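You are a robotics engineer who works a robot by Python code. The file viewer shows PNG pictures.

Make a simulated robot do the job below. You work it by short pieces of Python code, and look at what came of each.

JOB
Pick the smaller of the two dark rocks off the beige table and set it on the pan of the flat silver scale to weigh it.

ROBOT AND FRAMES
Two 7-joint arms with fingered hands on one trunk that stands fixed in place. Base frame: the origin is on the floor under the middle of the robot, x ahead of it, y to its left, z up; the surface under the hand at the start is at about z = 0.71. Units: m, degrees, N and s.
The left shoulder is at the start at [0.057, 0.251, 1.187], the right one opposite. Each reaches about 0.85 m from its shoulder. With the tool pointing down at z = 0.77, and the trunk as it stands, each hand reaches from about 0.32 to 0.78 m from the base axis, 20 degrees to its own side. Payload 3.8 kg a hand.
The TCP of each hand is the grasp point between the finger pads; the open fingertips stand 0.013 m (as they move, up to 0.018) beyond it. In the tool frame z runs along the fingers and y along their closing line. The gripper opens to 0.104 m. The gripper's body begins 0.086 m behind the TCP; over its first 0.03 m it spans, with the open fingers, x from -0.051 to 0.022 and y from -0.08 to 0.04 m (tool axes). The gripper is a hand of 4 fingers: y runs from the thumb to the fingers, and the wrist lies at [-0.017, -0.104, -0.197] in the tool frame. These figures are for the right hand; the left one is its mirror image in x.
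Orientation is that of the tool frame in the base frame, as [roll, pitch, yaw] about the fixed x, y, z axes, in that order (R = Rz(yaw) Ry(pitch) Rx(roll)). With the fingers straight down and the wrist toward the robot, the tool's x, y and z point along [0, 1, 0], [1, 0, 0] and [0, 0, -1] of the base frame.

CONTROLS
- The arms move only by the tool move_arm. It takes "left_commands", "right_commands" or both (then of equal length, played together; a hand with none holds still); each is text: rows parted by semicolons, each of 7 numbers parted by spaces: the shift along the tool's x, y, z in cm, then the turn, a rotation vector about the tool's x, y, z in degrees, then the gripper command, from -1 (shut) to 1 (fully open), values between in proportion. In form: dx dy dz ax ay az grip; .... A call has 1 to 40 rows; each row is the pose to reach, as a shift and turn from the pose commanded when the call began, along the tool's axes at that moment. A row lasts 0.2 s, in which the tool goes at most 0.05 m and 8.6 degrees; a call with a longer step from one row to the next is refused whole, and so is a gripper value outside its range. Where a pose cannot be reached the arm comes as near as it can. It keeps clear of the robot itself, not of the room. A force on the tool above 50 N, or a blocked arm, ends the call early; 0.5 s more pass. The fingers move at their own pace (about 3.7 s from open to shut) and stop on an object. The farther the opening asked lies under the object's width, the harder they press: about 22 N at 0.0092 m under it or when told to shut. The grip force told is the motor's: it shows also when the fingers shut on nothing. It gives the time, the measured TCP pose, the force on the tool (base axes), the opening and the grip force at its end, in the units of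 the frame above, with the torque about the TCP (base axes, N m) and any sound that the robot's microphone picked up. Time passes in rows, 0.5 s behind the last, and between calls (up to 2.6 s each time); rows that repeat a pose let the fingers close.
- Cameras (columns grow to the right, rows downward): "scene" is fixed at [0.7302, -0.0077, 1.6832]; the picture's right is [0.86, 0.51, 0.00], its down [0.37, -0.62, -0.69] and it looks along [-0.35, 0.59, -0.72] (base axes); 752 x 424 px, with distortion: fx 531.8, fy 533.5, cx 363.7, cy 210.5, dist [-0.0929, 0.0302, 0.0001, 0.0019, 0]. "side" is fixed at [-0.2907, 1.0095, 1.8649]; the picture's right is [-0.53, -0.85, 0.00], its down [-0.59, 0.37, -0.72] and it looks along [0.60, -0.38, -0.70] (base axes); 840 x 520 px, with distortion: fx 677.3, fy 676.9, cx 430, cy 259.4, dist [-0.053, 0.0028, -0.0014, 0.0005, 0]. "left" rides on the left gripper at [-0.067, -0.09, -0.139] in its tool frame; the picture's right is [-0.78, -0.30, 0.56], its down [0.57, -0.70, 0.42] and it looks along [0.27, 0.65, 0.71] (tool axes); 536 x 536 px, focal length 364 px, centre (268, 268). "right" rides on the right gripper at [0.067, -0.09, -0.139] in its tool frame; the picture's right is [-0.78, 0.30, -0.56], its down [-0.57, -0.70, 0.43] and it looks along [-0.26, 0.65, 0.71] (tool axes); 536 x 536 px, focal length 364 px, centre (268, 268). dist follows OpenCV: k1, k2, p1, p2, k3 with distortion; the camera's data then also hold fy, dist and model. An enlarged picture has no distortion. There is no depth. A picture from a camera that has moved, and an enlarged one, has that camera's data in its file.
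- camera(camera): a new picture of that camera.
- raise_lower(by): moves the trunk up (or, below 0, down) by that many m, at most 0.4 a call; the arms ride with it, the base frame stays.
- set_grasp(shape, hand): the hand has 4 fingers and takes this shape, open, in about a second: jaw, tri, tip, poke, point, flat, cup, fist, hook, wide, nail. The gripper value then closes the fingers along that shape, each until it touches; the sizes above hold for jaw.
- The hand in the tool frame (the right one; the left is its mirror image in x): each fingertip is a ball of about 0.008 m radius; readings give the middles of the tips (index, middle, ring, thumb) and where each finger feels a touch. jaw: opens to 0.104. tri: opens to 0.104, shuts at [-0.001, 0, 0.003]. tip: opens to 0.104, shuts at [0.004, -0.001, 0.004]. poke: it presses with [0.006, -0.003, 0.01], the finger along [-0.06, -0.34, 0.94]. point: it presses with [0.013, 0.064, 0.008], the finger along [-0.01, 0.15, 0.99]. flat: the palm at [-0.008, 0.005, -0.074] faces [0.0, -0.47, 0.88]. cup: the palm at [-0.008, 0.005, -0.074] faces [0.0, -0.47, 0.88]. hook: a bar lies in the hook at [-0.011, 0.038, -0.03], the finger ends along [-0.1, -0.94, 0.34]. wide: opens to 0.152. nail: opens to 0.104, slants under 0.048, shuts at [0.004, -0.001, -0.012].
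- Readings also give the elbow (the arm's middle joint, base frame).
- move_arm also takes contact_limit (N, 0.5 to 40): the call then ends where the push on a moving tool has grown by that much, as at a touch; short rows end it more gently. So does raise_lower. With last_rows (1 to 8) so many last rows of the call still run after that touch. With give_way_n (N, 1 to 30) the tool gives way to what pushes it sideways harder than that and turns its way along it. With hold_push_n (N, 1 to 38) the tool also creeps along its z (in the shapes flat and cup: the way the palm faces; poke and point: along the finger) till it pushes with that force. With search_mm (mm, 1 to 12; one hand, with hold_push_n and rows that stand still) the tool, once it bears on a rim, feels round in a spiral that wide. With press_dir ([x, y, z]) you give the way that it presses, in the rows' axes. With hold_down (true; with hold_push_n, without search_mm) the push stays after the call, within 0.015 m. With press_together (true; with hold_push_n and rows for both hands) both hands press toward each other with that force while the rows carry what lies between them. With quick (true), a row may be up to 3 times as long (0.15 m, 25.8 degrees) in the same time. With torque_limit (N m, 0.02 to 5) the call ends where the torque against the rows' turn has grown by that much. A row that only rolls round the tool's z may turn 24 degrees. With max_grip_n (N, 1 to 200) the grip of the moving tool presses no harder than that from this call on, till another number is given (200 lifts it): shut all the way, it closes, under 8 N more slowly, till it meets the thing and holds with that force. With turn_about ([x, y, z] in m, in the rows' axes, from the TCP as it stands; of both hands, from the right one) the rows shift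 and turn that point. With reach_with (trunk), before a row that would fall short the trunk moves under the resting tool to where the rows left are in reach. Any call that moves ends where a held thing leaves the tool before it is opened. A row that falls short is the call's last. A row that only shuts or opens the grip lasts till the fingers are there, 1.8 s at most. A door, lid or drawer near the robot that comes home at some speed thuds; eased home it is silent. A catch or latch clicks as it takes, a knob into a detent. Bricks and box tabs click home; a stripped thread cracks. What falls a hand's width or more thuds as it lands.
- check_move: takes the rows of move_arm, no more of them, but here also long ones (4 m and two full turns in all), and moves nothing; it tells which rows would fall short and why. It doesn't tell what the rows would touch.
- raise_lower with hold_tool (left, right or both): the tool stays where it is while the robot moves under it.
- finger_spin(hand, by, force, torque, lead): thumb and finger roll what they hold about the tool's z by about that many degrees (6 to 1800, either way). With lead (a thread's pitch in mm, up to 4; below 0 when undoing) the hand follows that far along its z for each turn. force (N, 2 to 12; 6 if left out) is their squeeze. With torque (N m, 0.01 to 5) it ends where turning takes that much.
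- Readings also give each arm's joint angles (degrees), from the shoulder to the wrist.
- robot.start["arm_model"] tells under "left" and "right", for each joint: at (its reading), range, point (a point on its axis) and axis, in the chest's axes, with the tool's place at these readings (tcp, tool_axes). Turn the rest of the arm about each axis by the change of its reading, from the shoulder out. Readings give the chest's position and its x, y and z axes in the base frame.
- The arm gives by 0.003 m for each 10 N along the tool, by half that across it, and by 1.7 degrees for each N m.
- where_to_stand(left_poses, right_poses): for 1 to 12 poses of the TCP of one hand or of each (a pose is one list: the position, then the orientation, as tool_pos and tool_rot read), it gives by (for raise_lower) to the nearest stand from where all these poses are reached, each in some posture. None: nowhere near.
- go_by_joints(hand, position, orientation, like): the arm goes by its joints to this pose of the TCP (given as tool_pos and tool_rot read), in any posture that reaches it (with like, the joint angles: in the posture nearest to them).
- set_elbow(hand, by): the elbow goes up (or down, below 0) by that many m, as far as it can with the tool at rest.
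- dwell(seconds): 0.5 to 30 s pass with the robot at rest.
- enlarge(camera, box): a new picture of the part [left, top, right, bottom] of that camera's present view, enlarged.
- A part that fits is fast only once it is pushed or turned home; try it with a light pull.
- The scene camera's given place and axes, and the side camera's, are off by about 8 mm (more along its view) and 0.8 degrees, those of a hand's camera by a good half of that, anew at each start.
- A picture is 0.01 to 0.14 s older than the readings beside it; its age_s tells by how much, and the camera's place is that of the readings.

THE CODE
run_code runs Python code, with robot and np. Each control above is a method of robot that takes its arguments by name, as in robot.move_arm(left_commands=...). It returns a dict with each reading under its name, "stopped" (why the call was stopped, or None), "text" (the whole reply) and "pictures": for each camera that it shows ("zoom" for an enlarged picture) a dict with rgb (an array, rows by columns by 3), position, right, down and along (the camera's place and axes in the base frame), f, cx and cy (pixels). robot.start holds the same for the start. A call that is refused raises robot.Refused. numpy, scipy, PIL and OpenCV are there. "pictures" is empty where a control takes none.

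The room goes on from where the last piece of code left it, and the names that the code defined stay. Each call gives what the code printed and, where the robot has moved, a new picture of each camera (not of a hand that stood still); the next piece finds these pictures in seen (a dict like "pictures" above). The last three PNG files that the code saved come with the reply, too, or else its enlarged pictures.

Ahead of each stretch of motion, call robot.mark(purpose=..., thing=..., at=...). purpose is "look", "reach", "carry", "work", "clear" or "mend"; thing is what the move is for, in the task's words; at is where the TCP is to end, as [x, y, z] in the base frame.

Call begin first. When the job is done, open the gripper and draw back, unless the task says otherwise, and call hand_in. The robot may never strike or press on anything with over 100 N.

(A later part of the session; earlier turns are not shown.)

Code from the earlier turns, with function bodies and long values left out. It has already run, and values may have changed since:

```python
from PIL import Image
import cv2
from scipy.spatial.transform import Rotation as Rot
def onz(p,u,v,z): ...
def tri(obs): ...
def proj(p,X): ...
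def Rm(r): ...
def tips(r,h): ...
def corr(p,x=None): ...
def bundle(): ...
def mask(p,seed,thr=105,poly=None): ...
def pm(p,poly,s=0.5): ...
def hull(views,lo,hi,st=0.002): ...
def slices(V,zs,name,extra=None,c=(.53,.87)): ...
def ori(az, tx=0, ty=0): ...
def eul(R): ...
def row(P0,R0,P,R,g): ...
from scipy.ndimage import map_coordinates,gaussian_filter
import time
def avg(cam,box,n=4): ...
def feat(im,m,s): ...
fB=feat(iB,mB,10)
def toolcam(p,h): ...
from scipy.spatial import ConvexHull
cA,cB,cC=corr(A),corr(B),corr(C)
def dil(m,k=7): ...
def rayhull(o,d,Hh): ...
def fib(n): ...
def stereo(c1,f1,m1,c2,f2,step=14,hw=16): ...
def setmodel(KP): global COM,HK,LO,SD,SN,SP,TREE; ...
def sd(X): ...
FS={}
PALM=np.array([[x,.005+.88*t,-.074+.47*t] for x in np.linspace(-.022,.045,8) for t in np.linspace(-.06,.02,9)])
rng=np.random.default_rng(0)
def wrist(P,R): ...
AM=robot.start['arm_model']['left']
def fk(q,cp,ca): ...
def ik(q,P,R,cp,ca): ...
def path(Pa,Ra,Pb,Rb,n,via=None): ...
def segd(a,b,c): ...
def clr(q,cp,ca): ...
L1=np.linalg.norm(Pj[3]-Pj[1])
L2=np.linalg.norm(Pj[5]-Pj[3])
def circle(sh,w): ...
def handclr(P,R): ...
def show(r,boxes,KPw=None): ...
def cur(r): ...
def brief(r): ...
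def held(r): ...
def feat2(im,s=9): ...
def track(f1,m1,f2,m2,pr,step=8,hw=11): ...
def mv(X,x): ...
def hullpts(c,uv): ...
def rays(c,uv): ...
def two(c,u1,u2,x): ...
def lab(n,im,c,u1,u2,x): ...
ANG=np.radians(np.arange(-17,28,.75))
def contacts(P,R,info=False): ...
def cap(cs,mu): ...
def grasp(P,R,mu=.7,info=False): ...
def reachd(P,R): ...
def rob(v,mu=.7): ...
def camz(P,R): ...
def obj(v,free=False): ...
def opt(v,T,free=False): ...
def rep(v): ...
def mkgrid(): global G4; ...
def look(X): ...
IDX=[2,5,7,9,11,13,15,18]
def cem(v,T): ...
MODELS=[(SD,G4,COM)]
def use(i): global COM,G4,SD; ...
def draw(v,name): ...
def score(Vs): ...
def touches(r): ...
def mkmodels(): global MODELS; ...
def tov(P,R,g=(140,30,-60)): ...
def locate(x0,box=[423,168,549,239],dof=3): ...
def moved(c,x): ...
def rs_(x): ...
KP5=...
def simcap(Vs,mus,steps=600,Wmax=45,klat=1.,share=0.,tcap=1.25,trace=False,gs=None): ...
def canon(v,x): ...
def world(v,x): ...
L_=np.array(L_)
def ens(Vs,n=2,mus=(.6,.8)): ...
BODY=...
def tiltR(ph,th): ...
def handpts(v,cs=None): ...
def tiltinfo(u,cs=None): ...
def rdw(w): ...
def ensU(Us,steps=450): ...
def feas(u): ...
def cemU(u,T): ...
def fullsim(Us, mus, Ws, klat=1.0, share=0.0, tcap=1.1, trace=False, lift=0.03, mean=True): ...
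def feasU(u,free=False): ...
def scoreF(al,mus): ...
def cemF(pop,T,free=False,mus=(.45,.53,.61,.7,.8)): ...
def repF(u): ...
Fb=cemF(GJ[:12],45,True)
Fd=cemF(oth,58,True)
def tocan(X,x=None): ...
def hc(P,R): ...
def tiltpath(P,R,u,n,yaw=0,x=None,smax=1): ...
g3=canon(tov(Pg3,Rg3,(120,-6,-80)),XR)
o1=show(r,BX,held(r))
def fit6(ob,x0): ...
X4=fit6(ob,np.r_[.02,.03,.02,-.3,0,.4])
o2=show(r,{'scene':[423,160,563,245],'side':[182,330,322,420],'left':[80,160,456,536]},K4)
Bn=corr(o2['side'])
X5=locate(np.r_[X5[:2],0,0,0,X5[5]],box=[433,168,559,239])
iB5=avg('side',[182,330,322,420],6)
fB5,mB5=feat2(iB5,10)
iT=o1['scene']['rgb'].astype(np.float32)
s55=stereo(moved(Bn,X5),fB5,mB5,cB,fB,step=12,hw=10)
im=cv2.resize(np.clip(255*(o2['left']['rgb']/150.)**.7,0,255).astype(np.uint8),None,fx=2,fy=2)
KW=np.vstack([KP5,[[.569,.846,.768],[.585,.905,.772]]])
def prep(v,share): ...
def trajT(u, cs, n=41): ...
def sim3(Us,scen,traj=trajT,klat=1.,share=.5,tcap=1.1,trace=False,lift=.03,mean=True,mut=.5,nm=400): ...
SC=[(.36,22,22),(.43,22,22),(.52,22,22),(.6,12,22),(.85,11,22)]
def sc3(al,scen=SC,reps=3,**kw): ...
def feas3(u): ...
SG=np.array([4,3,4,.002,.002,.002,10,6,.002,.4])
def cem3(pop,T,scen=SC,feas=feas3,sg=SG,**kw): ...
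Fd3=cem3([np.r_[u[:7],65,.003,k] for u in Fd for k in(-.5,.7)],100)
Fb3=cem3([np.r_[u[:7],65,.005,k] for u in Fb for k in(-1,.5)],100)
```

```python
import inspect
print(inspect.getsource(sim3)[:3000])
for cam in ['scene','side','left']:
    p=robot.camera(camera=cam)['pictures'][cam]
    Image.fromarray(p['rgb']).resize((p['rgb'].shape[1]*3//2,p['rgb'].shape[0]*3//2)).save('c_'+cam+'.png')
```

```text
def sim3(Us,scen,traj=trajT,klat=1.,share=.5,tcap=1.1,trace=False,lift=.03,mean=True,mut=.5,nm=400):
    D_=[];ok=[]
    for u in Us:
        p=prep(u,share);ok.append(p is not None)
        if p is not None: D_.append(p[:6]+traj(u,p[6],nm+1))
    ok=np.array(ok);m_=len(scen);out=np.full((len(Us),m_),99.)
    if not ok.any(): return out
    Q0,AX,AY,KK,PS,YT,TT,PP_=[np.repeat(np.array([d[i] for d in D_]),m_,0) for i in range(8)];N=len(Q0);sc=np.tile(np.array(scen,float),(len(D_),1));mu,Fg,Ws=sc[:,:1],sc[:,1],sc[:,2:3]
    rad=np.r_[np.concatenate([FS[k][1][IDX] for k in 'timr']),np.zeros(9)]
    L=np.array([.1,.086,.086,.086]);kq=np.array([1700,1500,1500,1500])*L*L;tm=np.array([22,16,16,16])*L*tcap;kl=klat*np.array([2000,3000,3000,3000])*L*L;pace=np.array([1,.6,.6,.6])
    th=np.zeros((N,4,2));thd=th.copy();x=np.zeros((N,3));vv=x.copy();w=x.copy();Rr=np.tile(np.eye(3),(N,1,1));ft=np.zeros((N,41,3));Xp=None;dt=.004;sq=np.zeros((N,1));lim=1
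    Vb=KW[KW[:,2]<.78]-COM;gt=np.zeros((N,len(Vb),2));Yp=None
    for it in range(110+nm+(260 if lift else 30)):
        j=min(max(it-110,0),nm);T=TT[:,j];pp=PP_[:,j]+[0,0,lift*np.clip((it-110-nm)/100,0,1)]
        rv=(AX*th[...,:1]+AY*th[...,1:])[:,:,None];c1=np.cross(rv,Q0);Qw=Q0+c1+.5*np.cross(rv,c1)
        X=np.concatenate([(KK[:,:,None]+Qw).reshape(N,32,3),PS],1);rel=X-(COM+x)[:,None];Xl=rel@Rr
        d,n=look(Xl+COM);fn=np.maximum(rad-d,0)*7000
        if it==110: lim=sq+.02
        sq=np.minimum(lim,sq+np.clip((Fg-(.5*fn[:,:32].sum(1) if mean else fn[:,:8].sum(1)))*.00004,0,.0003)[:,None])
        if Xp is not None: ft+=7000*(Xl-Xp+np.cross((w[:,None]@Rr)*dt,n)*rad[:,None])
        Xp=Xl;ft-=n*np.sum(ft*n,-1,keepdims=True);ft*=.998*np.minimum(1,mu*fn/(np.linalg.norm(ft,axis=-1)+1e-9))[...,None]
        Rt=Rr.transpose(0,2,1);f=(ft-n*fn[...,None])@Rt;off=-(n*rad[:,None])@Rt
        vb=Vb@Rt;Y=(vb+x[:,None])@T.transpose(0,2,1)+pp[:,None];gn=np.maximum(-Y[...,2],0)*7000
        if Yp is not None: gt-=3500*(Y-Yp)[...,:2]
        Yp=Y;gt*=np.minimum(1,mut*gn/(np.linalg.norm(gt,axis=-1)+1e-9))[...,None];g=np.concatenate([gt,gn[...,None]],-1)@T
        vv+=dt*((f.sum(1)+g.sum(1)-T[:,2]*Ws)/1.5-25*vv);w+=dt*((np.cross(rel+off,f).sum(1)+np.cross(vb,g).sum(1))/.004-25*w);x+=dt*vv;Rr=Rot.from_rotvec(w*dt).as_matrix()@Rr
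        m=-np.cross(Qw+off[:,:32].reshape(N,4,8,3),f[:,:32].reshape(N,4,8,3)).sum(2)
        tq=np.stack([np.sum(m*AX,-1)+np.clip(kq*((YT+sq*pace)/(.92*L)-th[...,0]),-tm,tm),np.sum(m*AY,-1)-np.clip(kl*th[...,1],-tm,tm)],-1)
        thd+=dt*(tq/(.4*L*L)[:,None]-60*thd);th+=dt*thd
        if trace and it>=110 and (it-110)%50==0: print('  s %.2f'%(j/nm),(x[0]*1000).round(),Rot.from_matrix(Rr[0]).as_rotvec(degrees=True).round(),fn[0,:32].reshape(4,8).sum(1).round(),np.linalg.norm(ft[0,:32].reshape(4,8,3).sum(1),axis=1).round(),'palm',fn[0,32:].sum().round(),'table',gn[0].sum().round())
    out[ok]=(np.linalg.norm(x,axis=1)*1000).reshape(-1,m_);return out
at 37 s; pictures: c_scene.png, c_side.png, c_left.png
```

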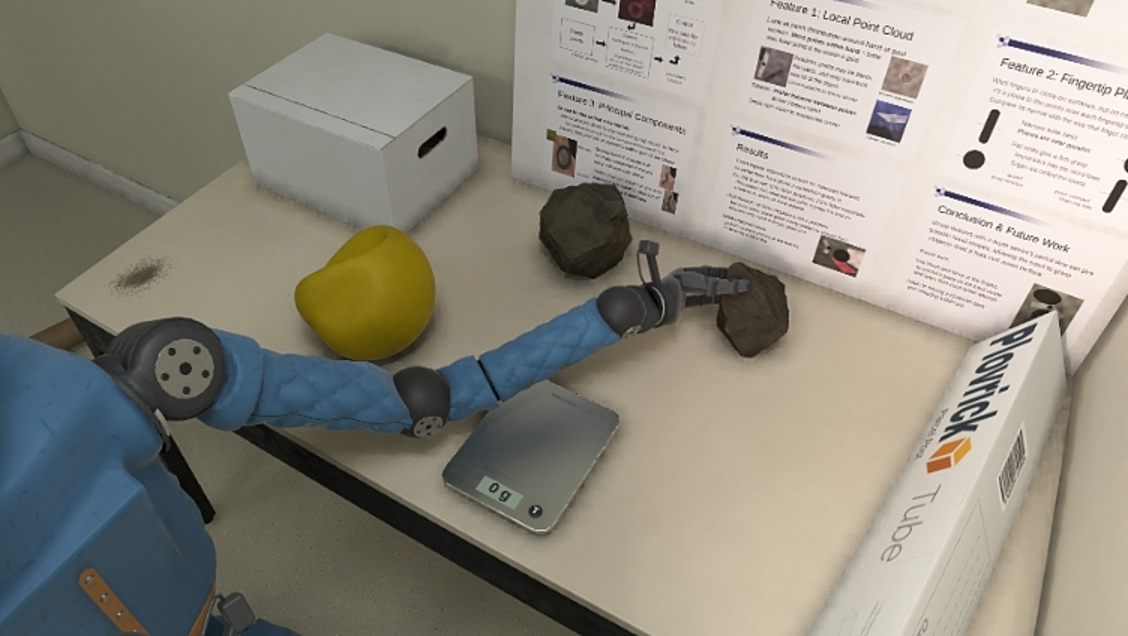

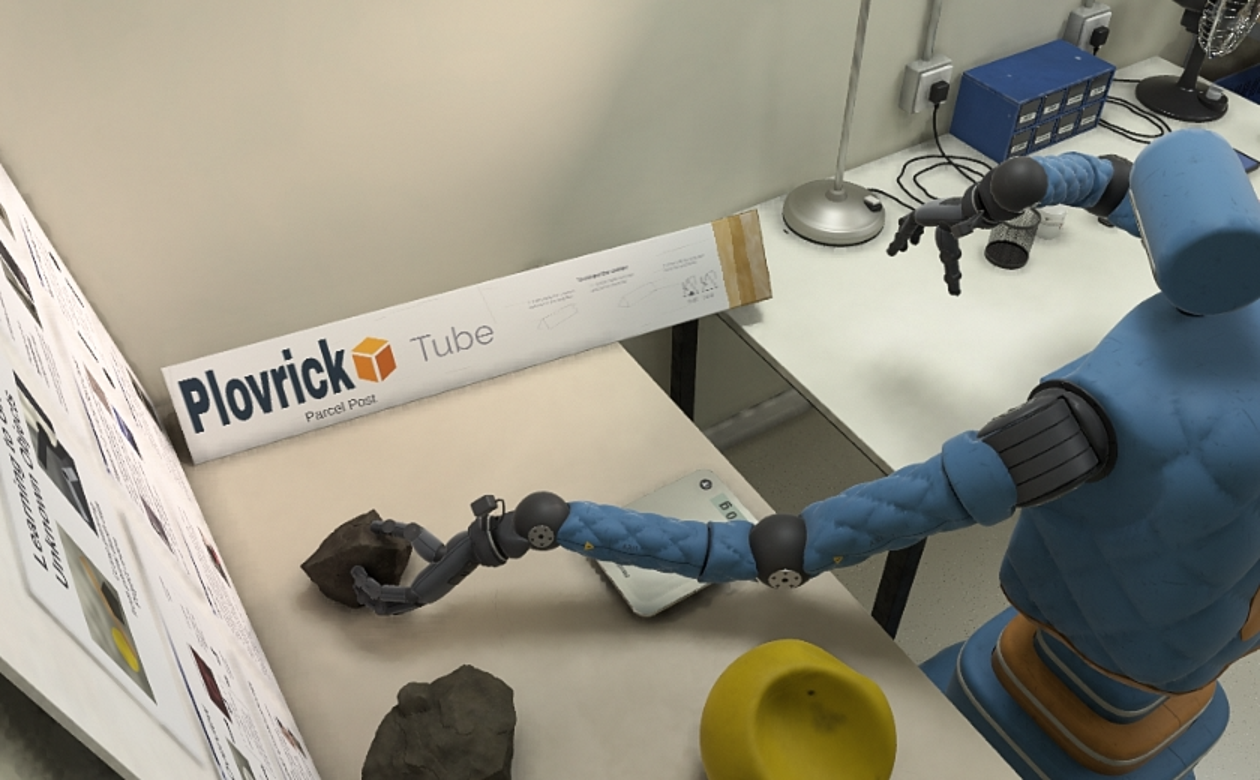

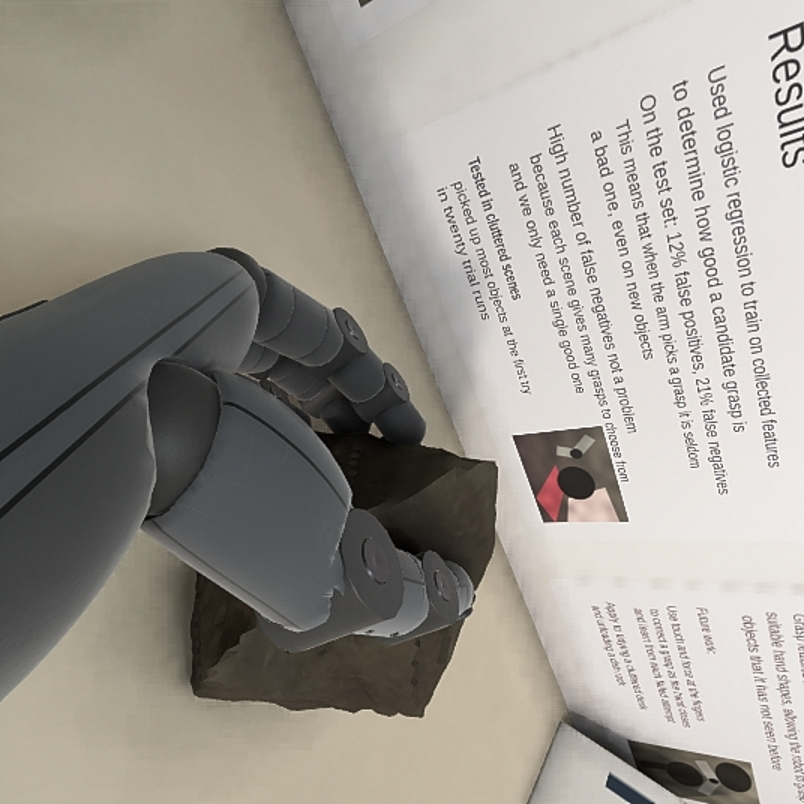

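```python
print(AM['range'],L1,L2)
TA=np.array(AM['tool_axes']).T
print('j7 axis in tool',TA.T@AM['axis'][6])
print(Fd3.round(4));print(Fb3.round(4));print(SC,SG)
print(BODY,PALM)
for k in 'timr': print(k,FS[k][0].shape,FS[k][0][0][[0,len(FS[k][1])//2,-1]],FS[k][2])
u=Fd3.mean(0);cs=contacts(u[3:6],ori(*u[:3]),True)
for th in (30,45,55,60,65,70,75,80,90,100):
    T=tiltR(u[6],th);X,rr=handpts(u,cs);print(th,round(-(T[2]@(KW-COM).T).min(),4),round(-(T[2]@(X-COM).T-rr).min(),4))
draw(u[:6],'d.png');draw(Fb3.mean(0)[:6],'b.png')
```

```text
[[-66.0, 170.0], [-23.0, 147.0], [-147.0, 147.0], [2.0, 144.0], [-164.0, 164.0], [-115.0, 115.0], [-172.0, 172.0]] 0.32372933586052693 0.29906122393650614
j7 axis in tool [ 0.     -0.6018 -0.7986]
[[182.2769 -28.2645 -12.4612   0.5159   0.8882   0.8162 181.6692  68.3835  -0.0024   0.955 ]
 [181.1844 -25.5424 -12.6278   0.5147   0.8893   0.8168 178.1755  68.3874  -0.0039   0.7989]
 [182.4821 -27.4668 -12.4462   0.5153   0.8892   0.8155 181.36    70.8558  -0.0033   0.7036]
 [184.0493 -28.1967 -12.3843   0.5148   0.8878   0.8165 186.6252  63.6557  -0.0028   0.9826]
 [183.3557 -28.1633 -14.4469   0.5152   0.89     0.8161 177.468   71.5743  -0.0035   0.7864]
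 [179.8237 -29.1976 -11.4125   0.5134   0.8883   0.8143 181.0358  62.1213  -0.0026   0.8995]]
[[-84.7284 -27.9718 -53.168    0.5233   0.8704   0.8335 -70.2138  65.8142  -0.0037  -1.2049]
 [-86.5096 -25.863  -52.7797   0.5252   0.8726   0.8313 -72.8681  70.4636  -0.0015  -1.3787]
 [-84.7457 -26.4812 -51.7392   0.5249   0.8735   0.8306 -75.3501  74.9397  -0.0019  -0.9766]
 [-86.0231 -20.0353 -53.0293   0.5207   0.8738   0.8257 -75.9843  74.3699   0.0038  -1.248 ]
 [-88.5121 -23.4946 -54.1591   0.5245   0.8745   0.8287 -79.1045  69.4906  -0.0002  -1.8363]
 [-91.819  -24.9286 -47.0292   0.5202   0.8744   0.8283 -72.0291  71.9302  -0.001   -1.9673]]
[(0.36, 22, 22), (0.43, 22, 22), (0.52, 22, 22), (0.6, 12, 22), (0.85, 11, 22)] [ 4.     3.     4.     0.002  0.002  0.002 10.     6.     0.002  0.4  ]
[[ 0.017 -0.104 -0.197  0.043]
 [ 0.015 -0.06  -0.15   0.04 ]
 [ 0.012 -0.03  -0.12   0.035]
 [-0.072 -0.1   -0.15   0.025]
 [ 0.036  0.    -0.1    0.018]
 [-0.01   0.    -0.1    0.018]] [[-0.022  -0.0478 -0.1022]
 [-0.022  -0.039  -0.0975]
 [-0.022  -0.0302 -0.0928]
 [-0.022  -0.0214 -0.0881]
 [-0.022  -0.0126 -0.0834]
 [-0.022  -0.0038 -0.0787]
 [-0.022   0.005  -0.074 ]
 [-0.022   0.0138 -0.0693]
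 [-0.022   0.0226 -0.0646]
 [-0.0124 -0.0478 -0.1022]
 [-0.0124 -0.039  -0.0975]
 [-0.0124 -0.0302 -0.0928]
 [-0.0124 -0.0214 -0.0881]
 [-0.0124 -0.0126 -0.0834]
 [-0.0124 -0.0038 -0.0787]
 [-0.0124  0.005  -0.074 ]
 [-0.0124  0.0138 -0.0693]
 [-0.0124  0.0226 -0.0646]
 [-0.0029 -0.0478 -0.1022]
 [-0.0029 -0.039  -0.0975]
 [-0.0029 -0.0302 -0.0928]
 [-0.0029 -0.0214 -0.0881]
 [-0.0029 -0.0126 -0.0834]
 [-0.0029 -0.0038 -0.0787]
 [-0.0029  0.005  -0.074 ]
 [-0.0029  0.0138 -0.0693]
 [-0.0029  0.0226 -0.0646]
 [ 0.0067 -0.0478 -0.1022]
 [ 0.0067 -0.039  -0.0975]
 [ 0.0067 -0.0302 -0.0928]
 [ 0.0067 -0.0214 -0.0881]
 [ 0.0067 -0.0126 -0.0834]
 [ 0.0067 -0.0038 -0.0787]
 [ 0.0067  0.005  -0.074 ]
 [ 0.0067  0.0138 -0.0693]
 [ 0.0067  0.0226 -0.0646]
 [ 0.0163 -0.0478 -0.1022]
 [ 0.0163 -0.039  -0.0975]
 [ 0.0163 -0.0302 -0.0928]
 [ 0.0163 -0.0214 -0.0881]
 [ 0.0163 -0.0126 -0.0834]
 [ 0.0163 -0.0038 -0.0787]
 [ 0.0163  0.005  -0.074 ]
 [ 0.0163  0.0138 -0.0693]
 [ 0.0163  0.0226 -0.0646]
 [ 0.0259 -0.0478 -0.1022]
 [ 0.0259 -0.039  -0.0975]
 [ 0.0259 -0.0302 -0.0928]
 [ 0.0259 -0.0214 -0.0881]
 [ 0.0259 -0.0126 -0.0834]
 [ 0.0259 -0.0038 -0.0787]
 [ 0.0259  0.005  -0.074 ]
 [ 0.0259  0.0138 -0.0693]
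 [ 0.0259  0.0226 -0.0646]
 [ 0.0354 -0.0478 -0.1022]
 [ 0.0354 -0.039  -0.0975]
 [ 0.0354 -0.0302 -0.0928]
 [ 0.0354 -0.0214 -0.0881]
 [ 0.0354 -0.0126 -0.0834]
 [ 0.0354 -0.0038 -0.0787]
 [ 0.0354  0.005  -0.074 ]
 [ 0.0354  0.0138 -0.0693]
 [ 0.0354  0.0226 -0.0646]
 [ 0.045  -0.0478 -0.1022]
 [ 0.045  -0.039  -0.0975]
 [ 0.045  -0.0302 -0.0928]
 [ 0.045  -0.0214 -0.0881]
 [ 0.045  -0.0126 -0.0834]
 [ 0.045  -0.0038 -0.0787]
 [ 0.045   0.005  -0.074 ]
 [ 0.045   0.0138 -0.0693]
 [ 0.045   0.0226 -0.0646]]
t (60, 19, 3) [[-0.0103 -0.028  -0.094 ]
 [-0.004  -0.0611 -0.0461]
 [ 0.     -0.0864 -0.0125]] [-0.0103 -0.028  -0.094 ]
i (60, 19, 3) [[-0.012   0.0306 -0.078 ]
 [-0.012   0.0628 -0.0322]
 [-0.012   0.0814 -0.0082]] [-0.012   0.0306 -0.078 ]
m (60, 19, 3) [[ 0.011   0.033  -0.078 ]
 [ 0.0108  0.0746 -0.0388]
 [ 0.0102  0.0818 -0.0076]] [ 0.011  0.033 -0.078]
r (60, 19, 3) [[ 0.0343  0.0287 -0.08  ]
 [ 0.036   0.0696 -0.0441]
 [ 0.035   0.0823 -0.0117]] [ 0.0343  0.0287 -0.08  ]
 palm 0.0065
  t [0.5645 0.8906 0.8376] [0.6  0.05 0.8 ] seg 18 ang -0.5 clear 0.010 table 0.071
  i [0.4825 0.8946 0.8005] [-0.83  0.54 -0.13] seg 15 ang 10.8 clear 0.011 table 0.014
  m [0.4778 0.8779 0.7853] [-0.99  0.05 -0.14] seg 18 ang 3.2 clear 0.012 table 0.009
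  r [0.4795 0.8555 0.7847] [-0.85 -0.25 -0.46] seg 18 ang 4.0 clear 0.012 table 0.007
30 0.0621 0.0603
45 0.0645 0.068
55 0.0636 0.0734
60 0.0625 0.0754
65 0.0608 0.0768
70 0.0587 0.0796
75 0.0562 0.0822
80 0.0553 0.0843
90 0.0593 0.0868
100 0.0657 0.0948
at 37 s; pictures: d.png, b.png
```

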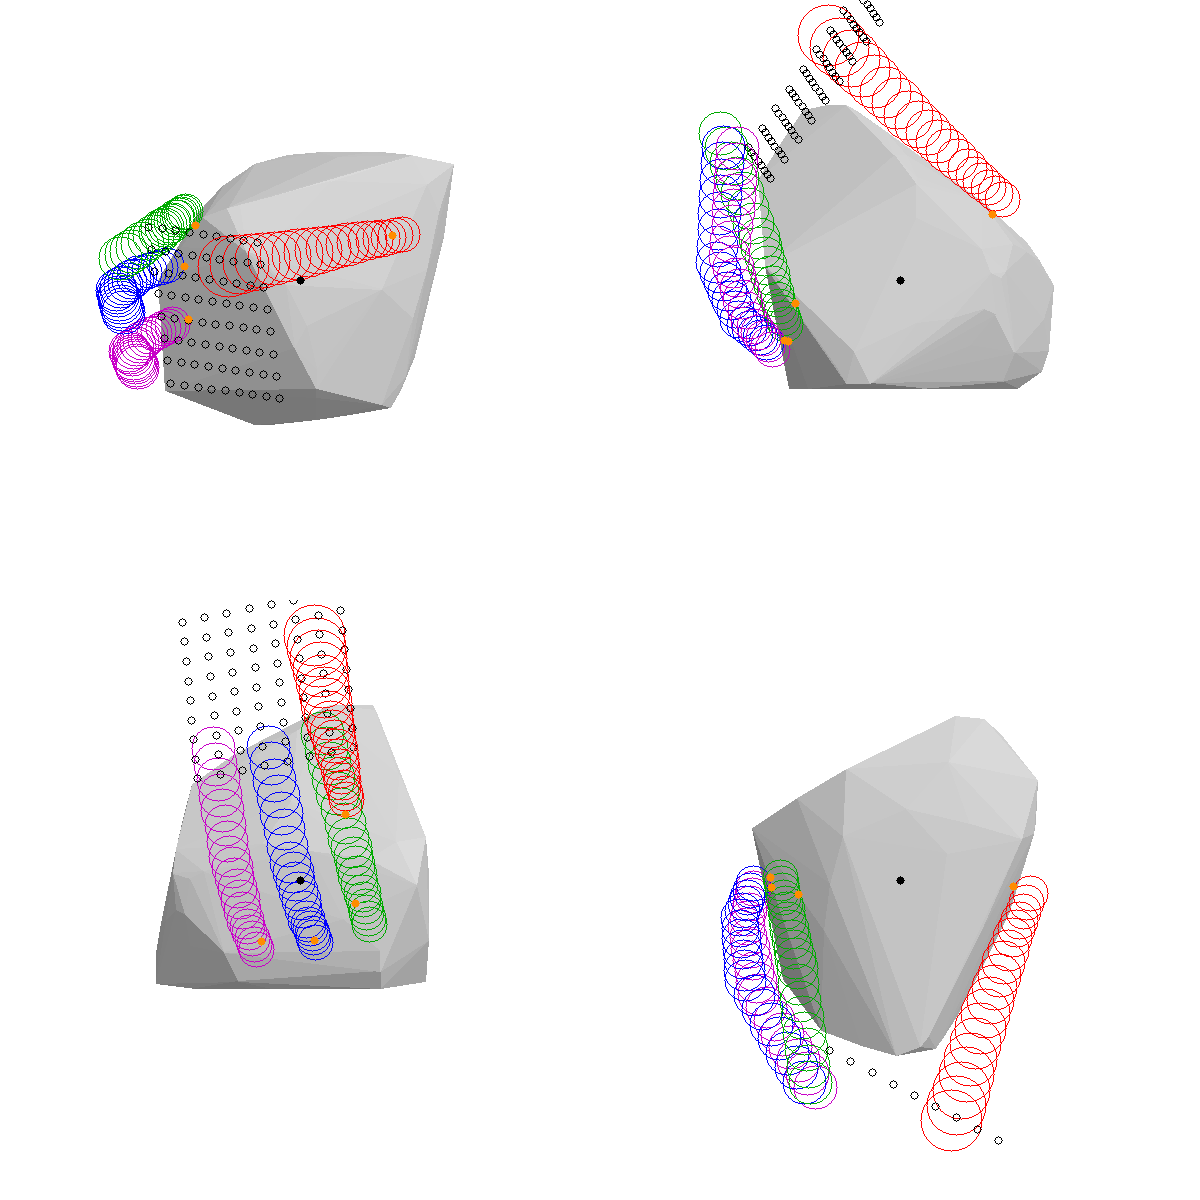

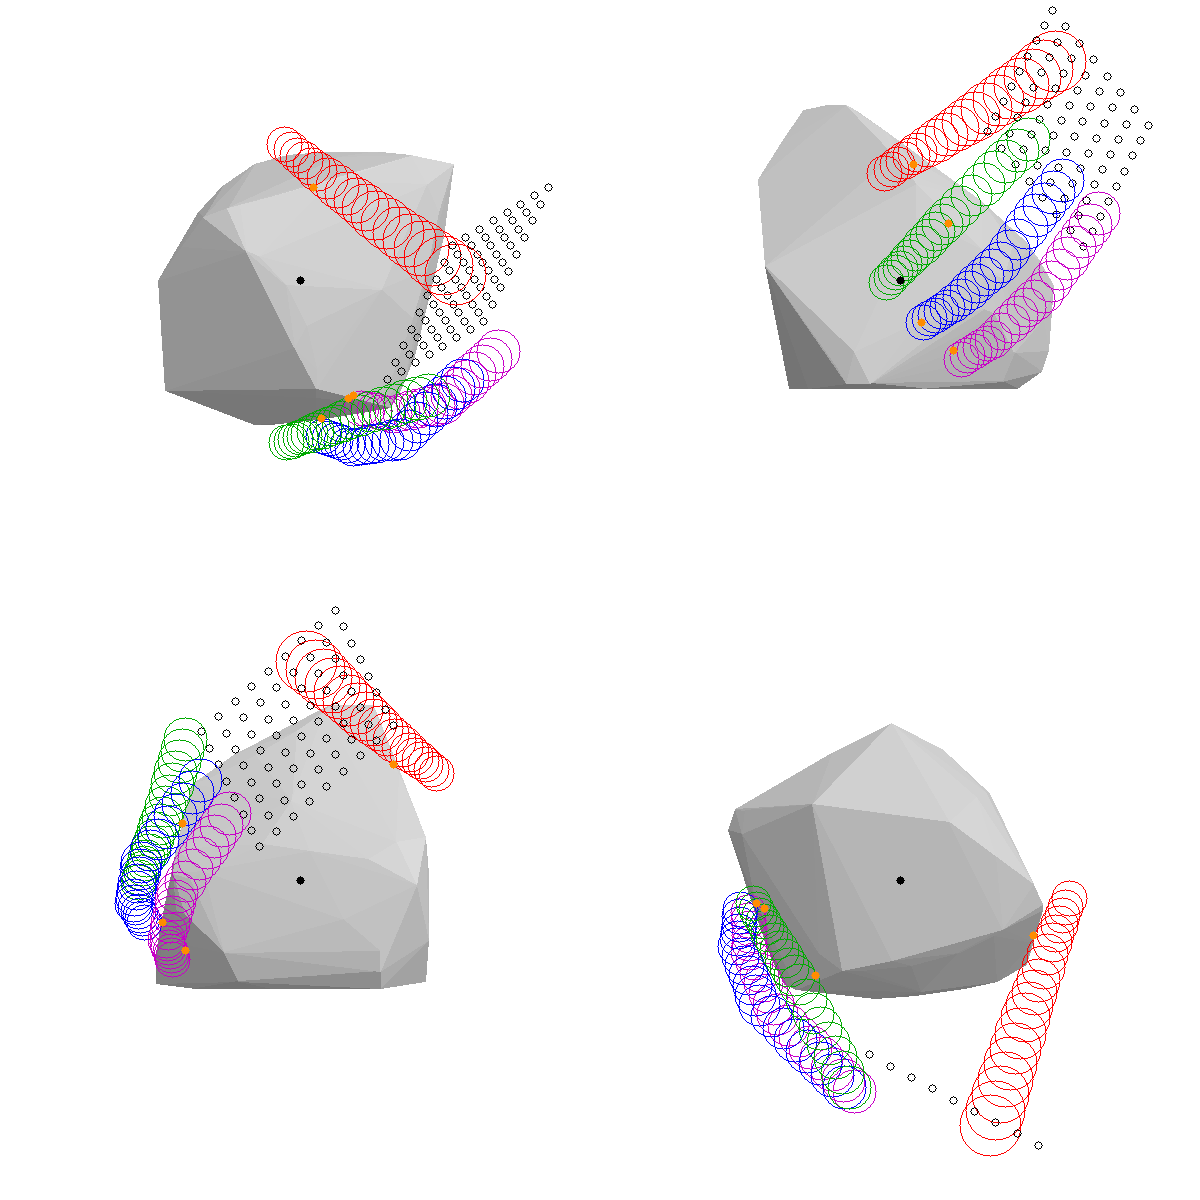

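```python
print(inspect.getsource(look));print(LO,SD.shape,G4.shape,[m[2] for m in MODELS],len(KW),len(L_),L_[0])
Hh=ConvexHull(KW)
# stable resting directions = local minima of support height
dirs=rng.normal(size=(3000,3));dirs/=np.linalg.norm(dirs,axis=1)[:,None]
st=[]
for e in Hh.equations:
    h=-(e[:3]@COM+e[3]);p=COM+h*e[:3]
    if (Hh.equations[:,:3]@p+Hh.equations[:,3]).max()<1e-6 and all(e[:3]@s[0]<.985 for s in st): st.append((e[:3],h))
for n,h in st:
    V=KW[(KW-COM)@n>h-.003]-COM;a=np.cross(n,[.3,.5,.1]);a/=np.linalg.norm(a);b=np.cross(n,a);hh=ConvexHull(np.c_[V@a,V@b])
    print(n.round(2),round(h,3),'margin',round(-hh.equations[:,2].max(),3),'area cm2',round(hh.volume*1e4))
import os;print(os.cpu_count())
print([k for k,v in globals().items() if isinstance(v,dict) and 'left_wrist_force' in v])
```

```text
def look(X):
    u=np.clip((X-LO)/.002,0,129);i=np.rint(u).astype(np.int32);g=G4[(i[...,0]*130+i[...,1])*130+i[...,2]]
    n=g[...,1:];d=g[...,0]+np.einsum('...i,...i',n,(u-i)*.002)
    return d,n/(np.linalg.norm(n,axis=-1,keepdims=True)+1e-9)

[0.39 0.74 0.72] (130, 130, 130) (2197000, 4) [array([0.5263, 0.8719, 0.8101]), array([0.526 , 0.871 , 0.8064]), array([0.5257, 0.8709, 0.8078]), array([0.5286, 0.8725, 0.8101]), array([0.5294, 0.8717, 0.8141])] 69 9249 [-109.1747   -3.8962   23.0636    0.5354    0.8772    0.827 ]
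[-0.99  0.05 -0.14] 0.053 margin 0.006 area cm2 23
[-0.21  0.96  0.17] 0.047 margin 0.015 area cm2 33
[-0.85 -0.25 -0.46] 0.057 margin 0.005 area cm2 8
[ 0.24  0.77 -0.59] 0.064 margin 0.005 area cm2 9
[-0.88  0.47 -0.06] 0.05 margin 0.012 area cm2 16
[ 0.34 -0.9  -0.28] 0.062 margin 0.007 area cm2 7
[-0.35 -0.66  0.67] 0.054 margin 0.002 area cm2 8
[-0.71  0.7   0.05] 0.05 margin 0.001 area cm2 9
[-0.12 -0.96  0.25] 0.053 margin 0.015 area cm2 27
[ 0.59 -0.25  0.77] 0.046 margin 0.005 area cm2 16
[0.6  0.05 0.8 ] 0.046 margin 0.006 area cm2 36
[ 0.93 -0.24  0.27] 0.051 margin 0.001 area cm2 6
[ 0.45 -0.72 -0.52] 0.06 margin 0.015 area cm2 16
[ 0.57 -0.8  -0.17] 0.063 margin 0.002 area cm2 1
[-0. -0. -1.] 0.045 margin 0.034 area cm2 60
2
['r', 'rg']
at 37 s; pictures: none, as the robot has not moved
```

```python
MODELS0=list(MODELS);KW0=KW.copy();COM0=MODELS0[0][2].copy()
GX=(np.stack(np.meshgrid(*[np.arange(130)]*3,indexing='ij'),-1).reshape(-1,3)*.002+LO).astype(np.float32)
def setpose(n):
    global MODELS,KW,TP
    if n is None: MODELS=list(MODELS0);KW=KW0.copy();TP=(np.eye(3),COM0);use(0);return
    n=np.array(n)/np.linalg.norm(n);a=np.cross(n,[0,0,-1.]);T=Rot.from_rotvec(a/np.linalg.norm(a)*np.arccos(-n[2])).as_matrix()
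    c=np.r_[COM0[:2],.765-((KW0-COM0)@T[2]).min()];KW=(KW0-COM0)@T.T+c;TP=(T,c)
    S=map_coordinates(MODELS0[0][0],(((GX-c)@T+COM0-LO)/.002).T,order=1,mode='nearest').reshape(130,130,130).astype(np.float32)
    G=np.stack([S,*np.gradient(S,.002)],-1).reshape(-1,4)
    MODELS=[(S,G,(m[2]-COM0)@T.T+c) for m in MODELS0];use(0)
OPEN=np.vstack([FS[k][0][0] for k in 'timr']+[PALM]);OPR=np.concatenate([FS[k][1] for k in 'timr']+[np.zeros(len(PALM))])
def samp(az=(0,360),tx=(-50,50),ty=(-70,70)):
    o=[rng.uniform(*az),rng.uniform(*tx),rng.uniform(*ty)];R=ori(*o)
    P=COM+R@[rng.uniform(-.025,.015),rng.uniform(-.018,.018),0]
    ds=np.arange(-.06,.02,.002);X=(P+OPEN@R.T)[None]+ds[:,None,None]*R[:,2]
    bad=((sd(X)-OPR).min(1)<.004)|((X[...,2]-OPR).min(1)<.769)
    if bad[0]: return None
    return np.r_[o,P+ds[np.argmax(bad)-1]*R[:,2]]
def explore(T,scen):
    t=time.time();U=[];S=[]
    while time.time()-t<T:
        b=[]
        while len(b)<100:
            v=samp()
            if v is None or (v[3:]-COM)@ori(*v[:3])[:,2]<-.028: continue
            u=np.r_[v,v[0]+rng.normal()*25,rng.choice([0,rng.uniform(30,80),70]),0,rng.uniform(-1,1)]
            if feas3(u): b.append(u)
        U+=b;S.append(sim3(b,scen))
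    S=np.vstack(S);U=np.array(U);i=np.argsort(np.minimum(S,60).sum(1));print(len(U),(S<15).sum(0))
    for j in i[:6]: print(U[j].round(3),S[j].round())
    return U[i],S[i]
EX={}
setpose([.6,-.03,.8]);EX['roof']=explore(45,[(.36,22,22),(.55,12,22)])
setpose([-0.21,0.96,0.17]);EX['back']=explore(45,[(.36,22,22),(.55,12,22)])
```

```text
1800 [0 0]
[170.175 -17.278 -55.182   0.522   0.876   0.823 164.472   0.      0.     -0.156] [29. 26.]
[204.073 -35.188  16.955   0.502   0.874   0.82  211.3     0.      0.      0.018] [29. 26.]
[142.471  27.512 -54.945   0.536   0.876   0.832 182.713   0.      0.     -0.437] [28. 28.]
[139.104  17.452 -62.163   0.533   0.873   0.817 138.525   0.      0.     -0.89 ] [28. 27.]
[132.777  21.583 -37.255   0.548   0.868   0.821 106.906   0.      0.      0.579] [28. 28.]
[301.995 -15.198  25.939   0.53    0.862   0.815 256.75    0.      0.      0.714] [28. 28.]
1900 [1 1]
[226.818  -3.228 -65.47    0.519   0.859   0.82  201.901   0.      0.      0.268] [21. 24.]
[42.376  8.009 63.028  0.527  0.857  0.819 68.65  72.521  0.     0.815] [29. 27.]
[204.732  -8.071 -67.35    0.518   0.857   0.822 171.263   0.      0.      0.388] [28. 28.]
[256.304 -24.034  64.787   0.52    0.878   0.817 218.693   0.      0.     -0.827] [29. 28.]
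[202.552 -24.714 -32.601   0.527   0.855   0.82  159.092   0.      0.      0.366] [29. 28.]
[230.398 -38.613   8.821   0.531   0.864   0.825 207.276   0.      0.     -0.363] [29. 29.]
at 37 s; pictures: none, as the robot has not moved
```

```python
for k,n in (('front',[-0.12,-0.96,0.25]),('mx',[-0.99,0.05,-0.14]),('base',None)):
    print(k);setpose(n);EX[k]=explore(28,[(.36,22,22),(.55,12,22)])
```

```text
front
1200 [0 1]
[142.729  39.876  44.954   0.55    0.873   0.826 137.175  70.      0.      0.76 ] [25. 25.]
[159.085  48.188  22.832   0.532   0.882   0.834 135.049  70.      0.      0.619] [26. 27.]
[130.672  41.81   46.944   0.524   0.871   0.834 170.306  70.      0.      0.784] [27. 27.]
[142.166  44.113  13.968   0.557   0.883   0.828 155.039  70.      0.      0.923] [27. 26.]
[182.083  41.222  30.32    0.55    0.884   0.831 173.5    70.      0.      0.977] [27. 28.]
[255.977  22.751  31.835   0.539   0.881   0.822 301.718  70.      0.      0.798] [27. 28.]
mx
1200 [0 1]
[91.328  1.633 39.855  0.525  0.883  0.838 92.64  32.911  0.    -0.183] [27. 27.]
[175.945   0.038  61.444   0.515   0.893   0.818 186.278   0.      0.      0.714] [27. 27.]
[  5.3   -33.542 -58.745   0.523   0.889   0.845  15.169   0.      0.     -0.868] [28. 27.]
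[189.711  -1.53   27.372   0.512   0.895   0.827 218.303   0.      0.      0.561] [29. 28.]
[183.381  11.767  67.199   0.515   0.888   0.822 139.845   0.      0.     -0.521] [28. 28.]
[152.522   9.255  33.054   0.53    0.888   0.82  155.658   0.      0.      0.761] [28. 29.]
base
1200 [0 0]
[213.762  -2.904 -44.872   0.517   0.873   0.813 254.214   0.      0.      0.651] [26. 25.]
[209.809 -15.318 -59.047   0.522   0.869   0.824 209.65    0.      0.      0.03 ] [26. 25.]
[344.357   1.453  62.279   0.514   0.854   0.81  363.367   0.      0.      0.081] [27. 27.]
[314.864   0.485  55.25    0.525   0.867   0.786 356.713   0.      0.      0.488] [25. 30.]
[200.383  14.402 -61.768   0.528   0.871   0.807 192.853   0.      0.      0.811] [27. 27.]
[193.658  20.422 -67.792   0.518   0.873   0.81  190.25    0.      0.     -0.562] [25. 31.]
at 37 s; pictures: none, as the robot has not moved
```

```python
setpose([.6,-.03,.8]);EX['roof']=explore(35,[(.55,22,22),(.85,11,22)])
Pr=cem3(EX['roof'][0][:10],60,reps=1);print(Pr.round(3));draw(Pr[0][:6],'d.png')
```

```text
1500 [4 2]
[65.385 22.303 20.494  0.522  0.858  0.817 68.229 79.718  0.     0.674] [9. 9.]
[204.596  -9.573  33.438   0.517   0.879   0.799 249.754   0.      0.     -0.153] [22. 21.]
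[191.076 -29.28   -2.496   0.523   0.891   0.826 198.295   0.      0.      0.368] [22. 22.]
[ 46.88   29.634 -52.484   0.514   0.875   0.818  38.9     0.      0.     -0.709] [24. 21.]
[88.968 37.455 27.73   0.53   0.873  0.821 82.925 70.     0.     0.396] [26. 18.]
[333.398   3.6    51.321   0.508   0.853   0.802 366.366   0.      0.      0.731] [24. 21.]
[72.9851 23.366  20.0292  0.5246  0.8605  0.816  76.4358 70.7951 -0.0022  0.4497] [0.   0.   0.23 0.55 0.68]
[[75.215 25.214 24.263  0.522  0.862  0.815 76.991 66.865 -0.003  0.04 ]
 [74.003 23.099 20.505  0.526  0.86   0.817 73.272 73.834 -0.003  0.676]
 [68.242 22.481 21.417  0.525  0.86   0.818 81.3   69.702 -0.001 -0.037]
 [75.635 20.944 14.665  0.525  0.857  0.817 75.026 74.332 -0.002  0.572]
 [71.288 25.1   20.987  0.523  0.864  0.814 75.702 69.771 -0.001  0.703]
 [73.528 23.359 18.339  0.526  0.86   0.816 76.323 70.267 -0.003  0.744]]
at 37 s; pictures: d.png
```

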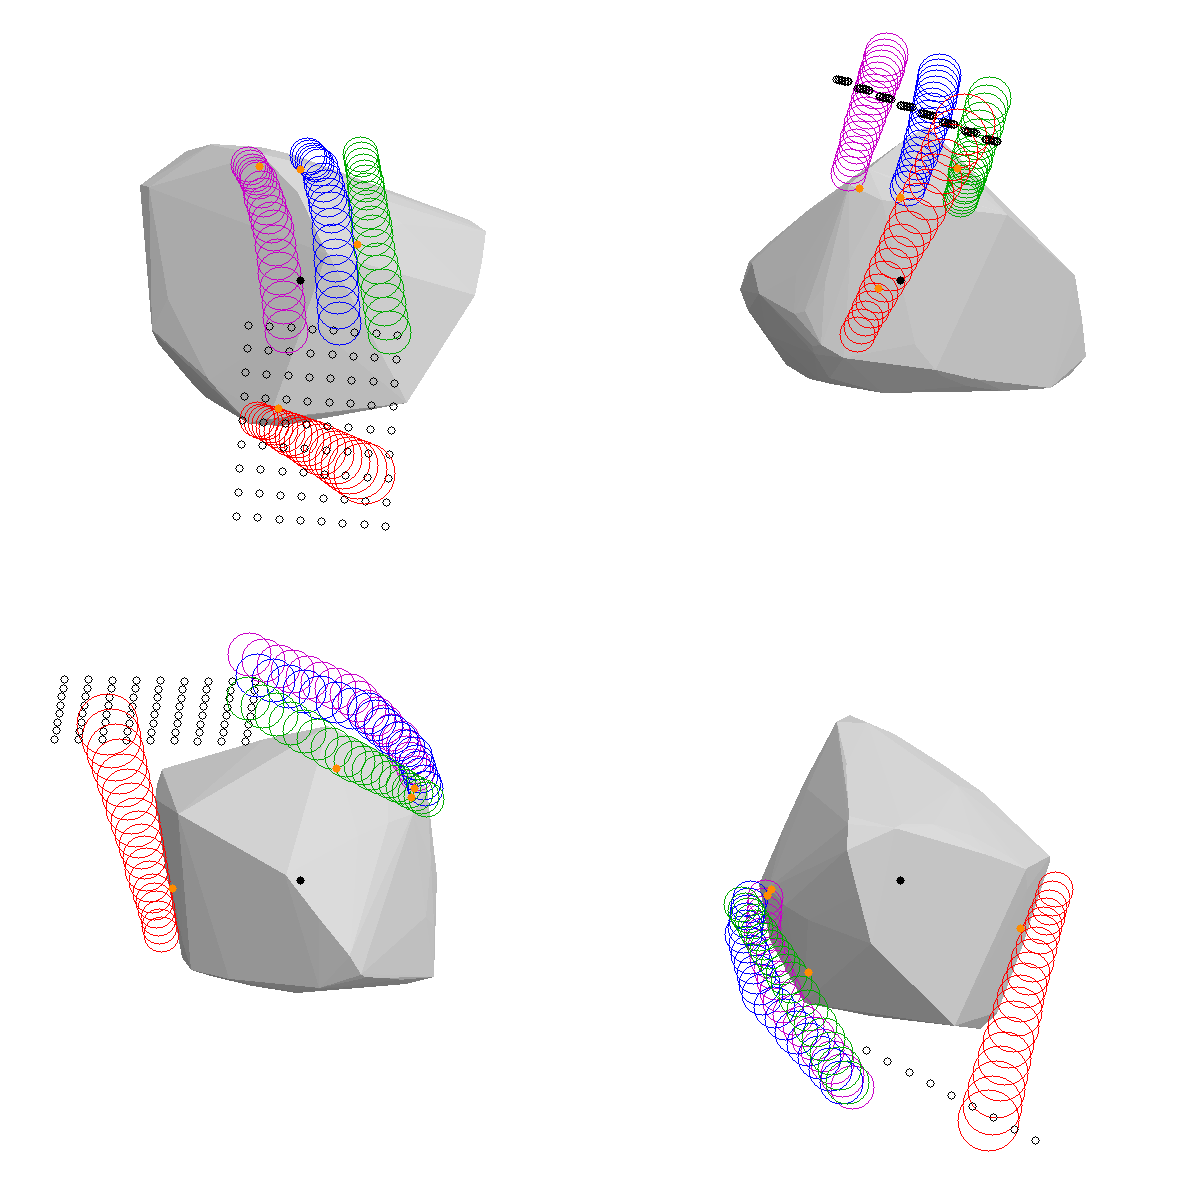

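```python
setpose([-0.12,-0.96,0.25]);EX['front']=explore(35,[(.55,22,22),(.85,11,22)])
Pf=cem3(EX['front'][0][:10],60,reps=1);print(Pf.round(3));draw(Pf[0][:6],'d.png')
```

```text
1600 [10  8]
[116.549   8.366 -22.719   0.537   0.872   0.832 131.591  70.      0.      0.282] [10.  8.]
[137.278  38.869 -10.313   0.538   0.895   0.821 128.966  70.37    0.      0.18 ] [11. 10.]
[282.269   0.047 -56.352   0.523   0.871   0.845 274.565  70.      0.      0.192] [15. 13.]
[266.828  15.225  -9.118   0.532   0.877   0.819 286.646  70.      0.     -0.339] [12. 18.]
[335.89    1.8    29.82    0.526   0.852   0.807 317.213  70.      0.      0.496] [16. 15.]
[151.086   9.086  17.702   0.543   0.877   0.826 181.406  70.      0.      0.332] [19. 16.]
[109.4838 -10.5182 -16.521    0.5374   0.8692   0.8289 118.5217  76.6477  -0.0032   1.1508] [0.92 0.93 0.94 0.94 0.95]
[[107.828 -13.305 -15.446   0.539   0.868   0.829 114.242  79.529  -0.003   1.224]
 [109.74   -9.145 -17.03    0.536   0.869   0.83  120.018  77.36   -0.003   1.204]
 [109.307 -12.564 -12.9     0.54    0.868   0.828 116.965  73.361  -0.003   1.012]
 [111.786  -8.051 -20.313   0.536   0.872   0.829 124.224  74.886  -0.003   1.134]
 [108.515  -8.309 -17.098   0.536   0.868   0.829 126.225  77.131  -0.004   1.114]
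 [109.727 -11.735 -16.339   0.537   0.87    0.829 109.455  77.62   -0.003   1.216]]
at 37 s; pictures: d.png
```

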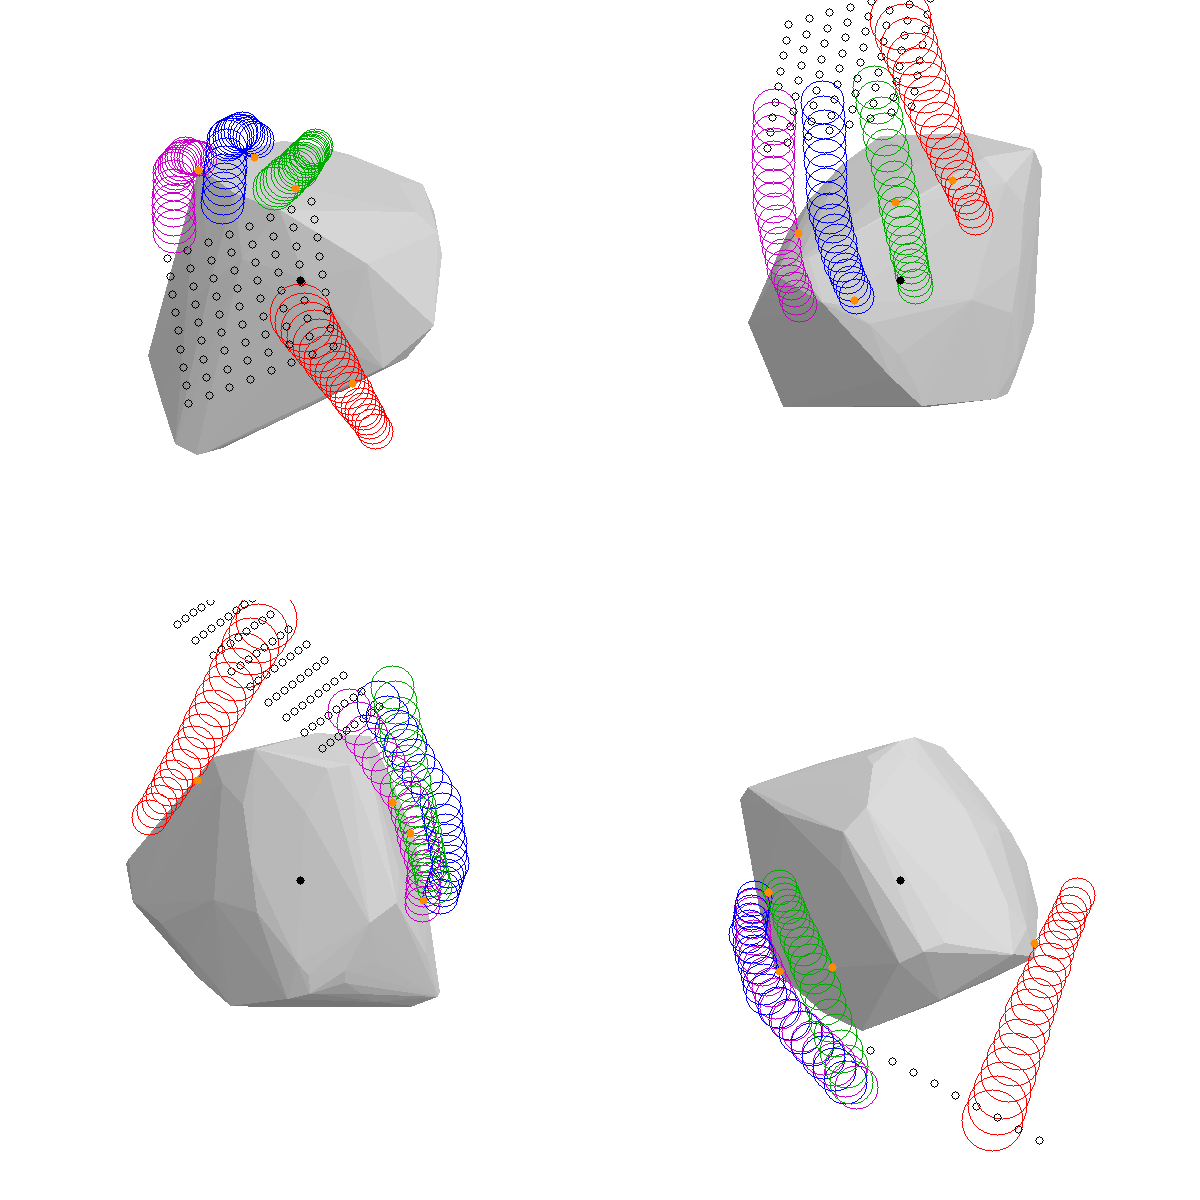

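```python
setpose([-0.99,0.05,-0.14]);EX['mx']=explore(35,[(.55,22,22),(.85,11,22)])
Pm=cem3(EX['mx'][0][:10],60,reps=1);print(Pm.round(3));draw(Pm[0][:6],'d.png')
```

```text
1700 [5 4]
[272.509  39.605 -30.37    0.524   0.878   0.826 253.721  70.      0.      0.642] [7. 6.]
[234.652 -34.554  29.075   0.517   0.884   0.831 227.251  70.      0.      0.648] [8. 6.]
[205.114  35.901 -41.236   0.526   0.888   0.825 209.187  72.842   0.      0.276] [21. 10.]
[229.168  28.603  -8.803   0.522   0.88    0.813 213.255  62.893   0.      0.504] [31.  2.]
[250.917  12.933  44.868   0.507   0.861   0.801 252.939   0.      0.      0.09 ] [21. 22.]
[ 62.014 -14.019  52.013   0.54    0.871   0.81   66.394   0.      0.     -0.056] [23. 23.]
[271.328   36.1813 -27.3126   0.5202   0.8761   0.827  247.1881  78.8543  -0.0014   0.8528] [0.72 0.88 0.9  0.87 0.87]
[[272.821  38.64  -24.69    0.52    0.875   0.825 245.864  78.011  -0.002   0.88 ]
 [269.792  34.216 -28.412   0.518   0.88    0.827 260.413  79.998  -0.      0.833]
 [265.357  32.935 -32.113   0.52    0.877   0.829 245.511  77.734  -0.001   0.842]
 [274.04   37.169 -29.325   0.522   0.875   0.828 243.731  79.453  -0.003   0.927]
 [275.134  37.917 -24.472   0.521   0.874   0.827 236.989  79.506  -0.001   0.86 ]
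 [270.823  36.211 -24.863   0.52    0.875   0.826 250.621  78.425  -0.002   0.775]]
at 37 s; pictures: d.png
```

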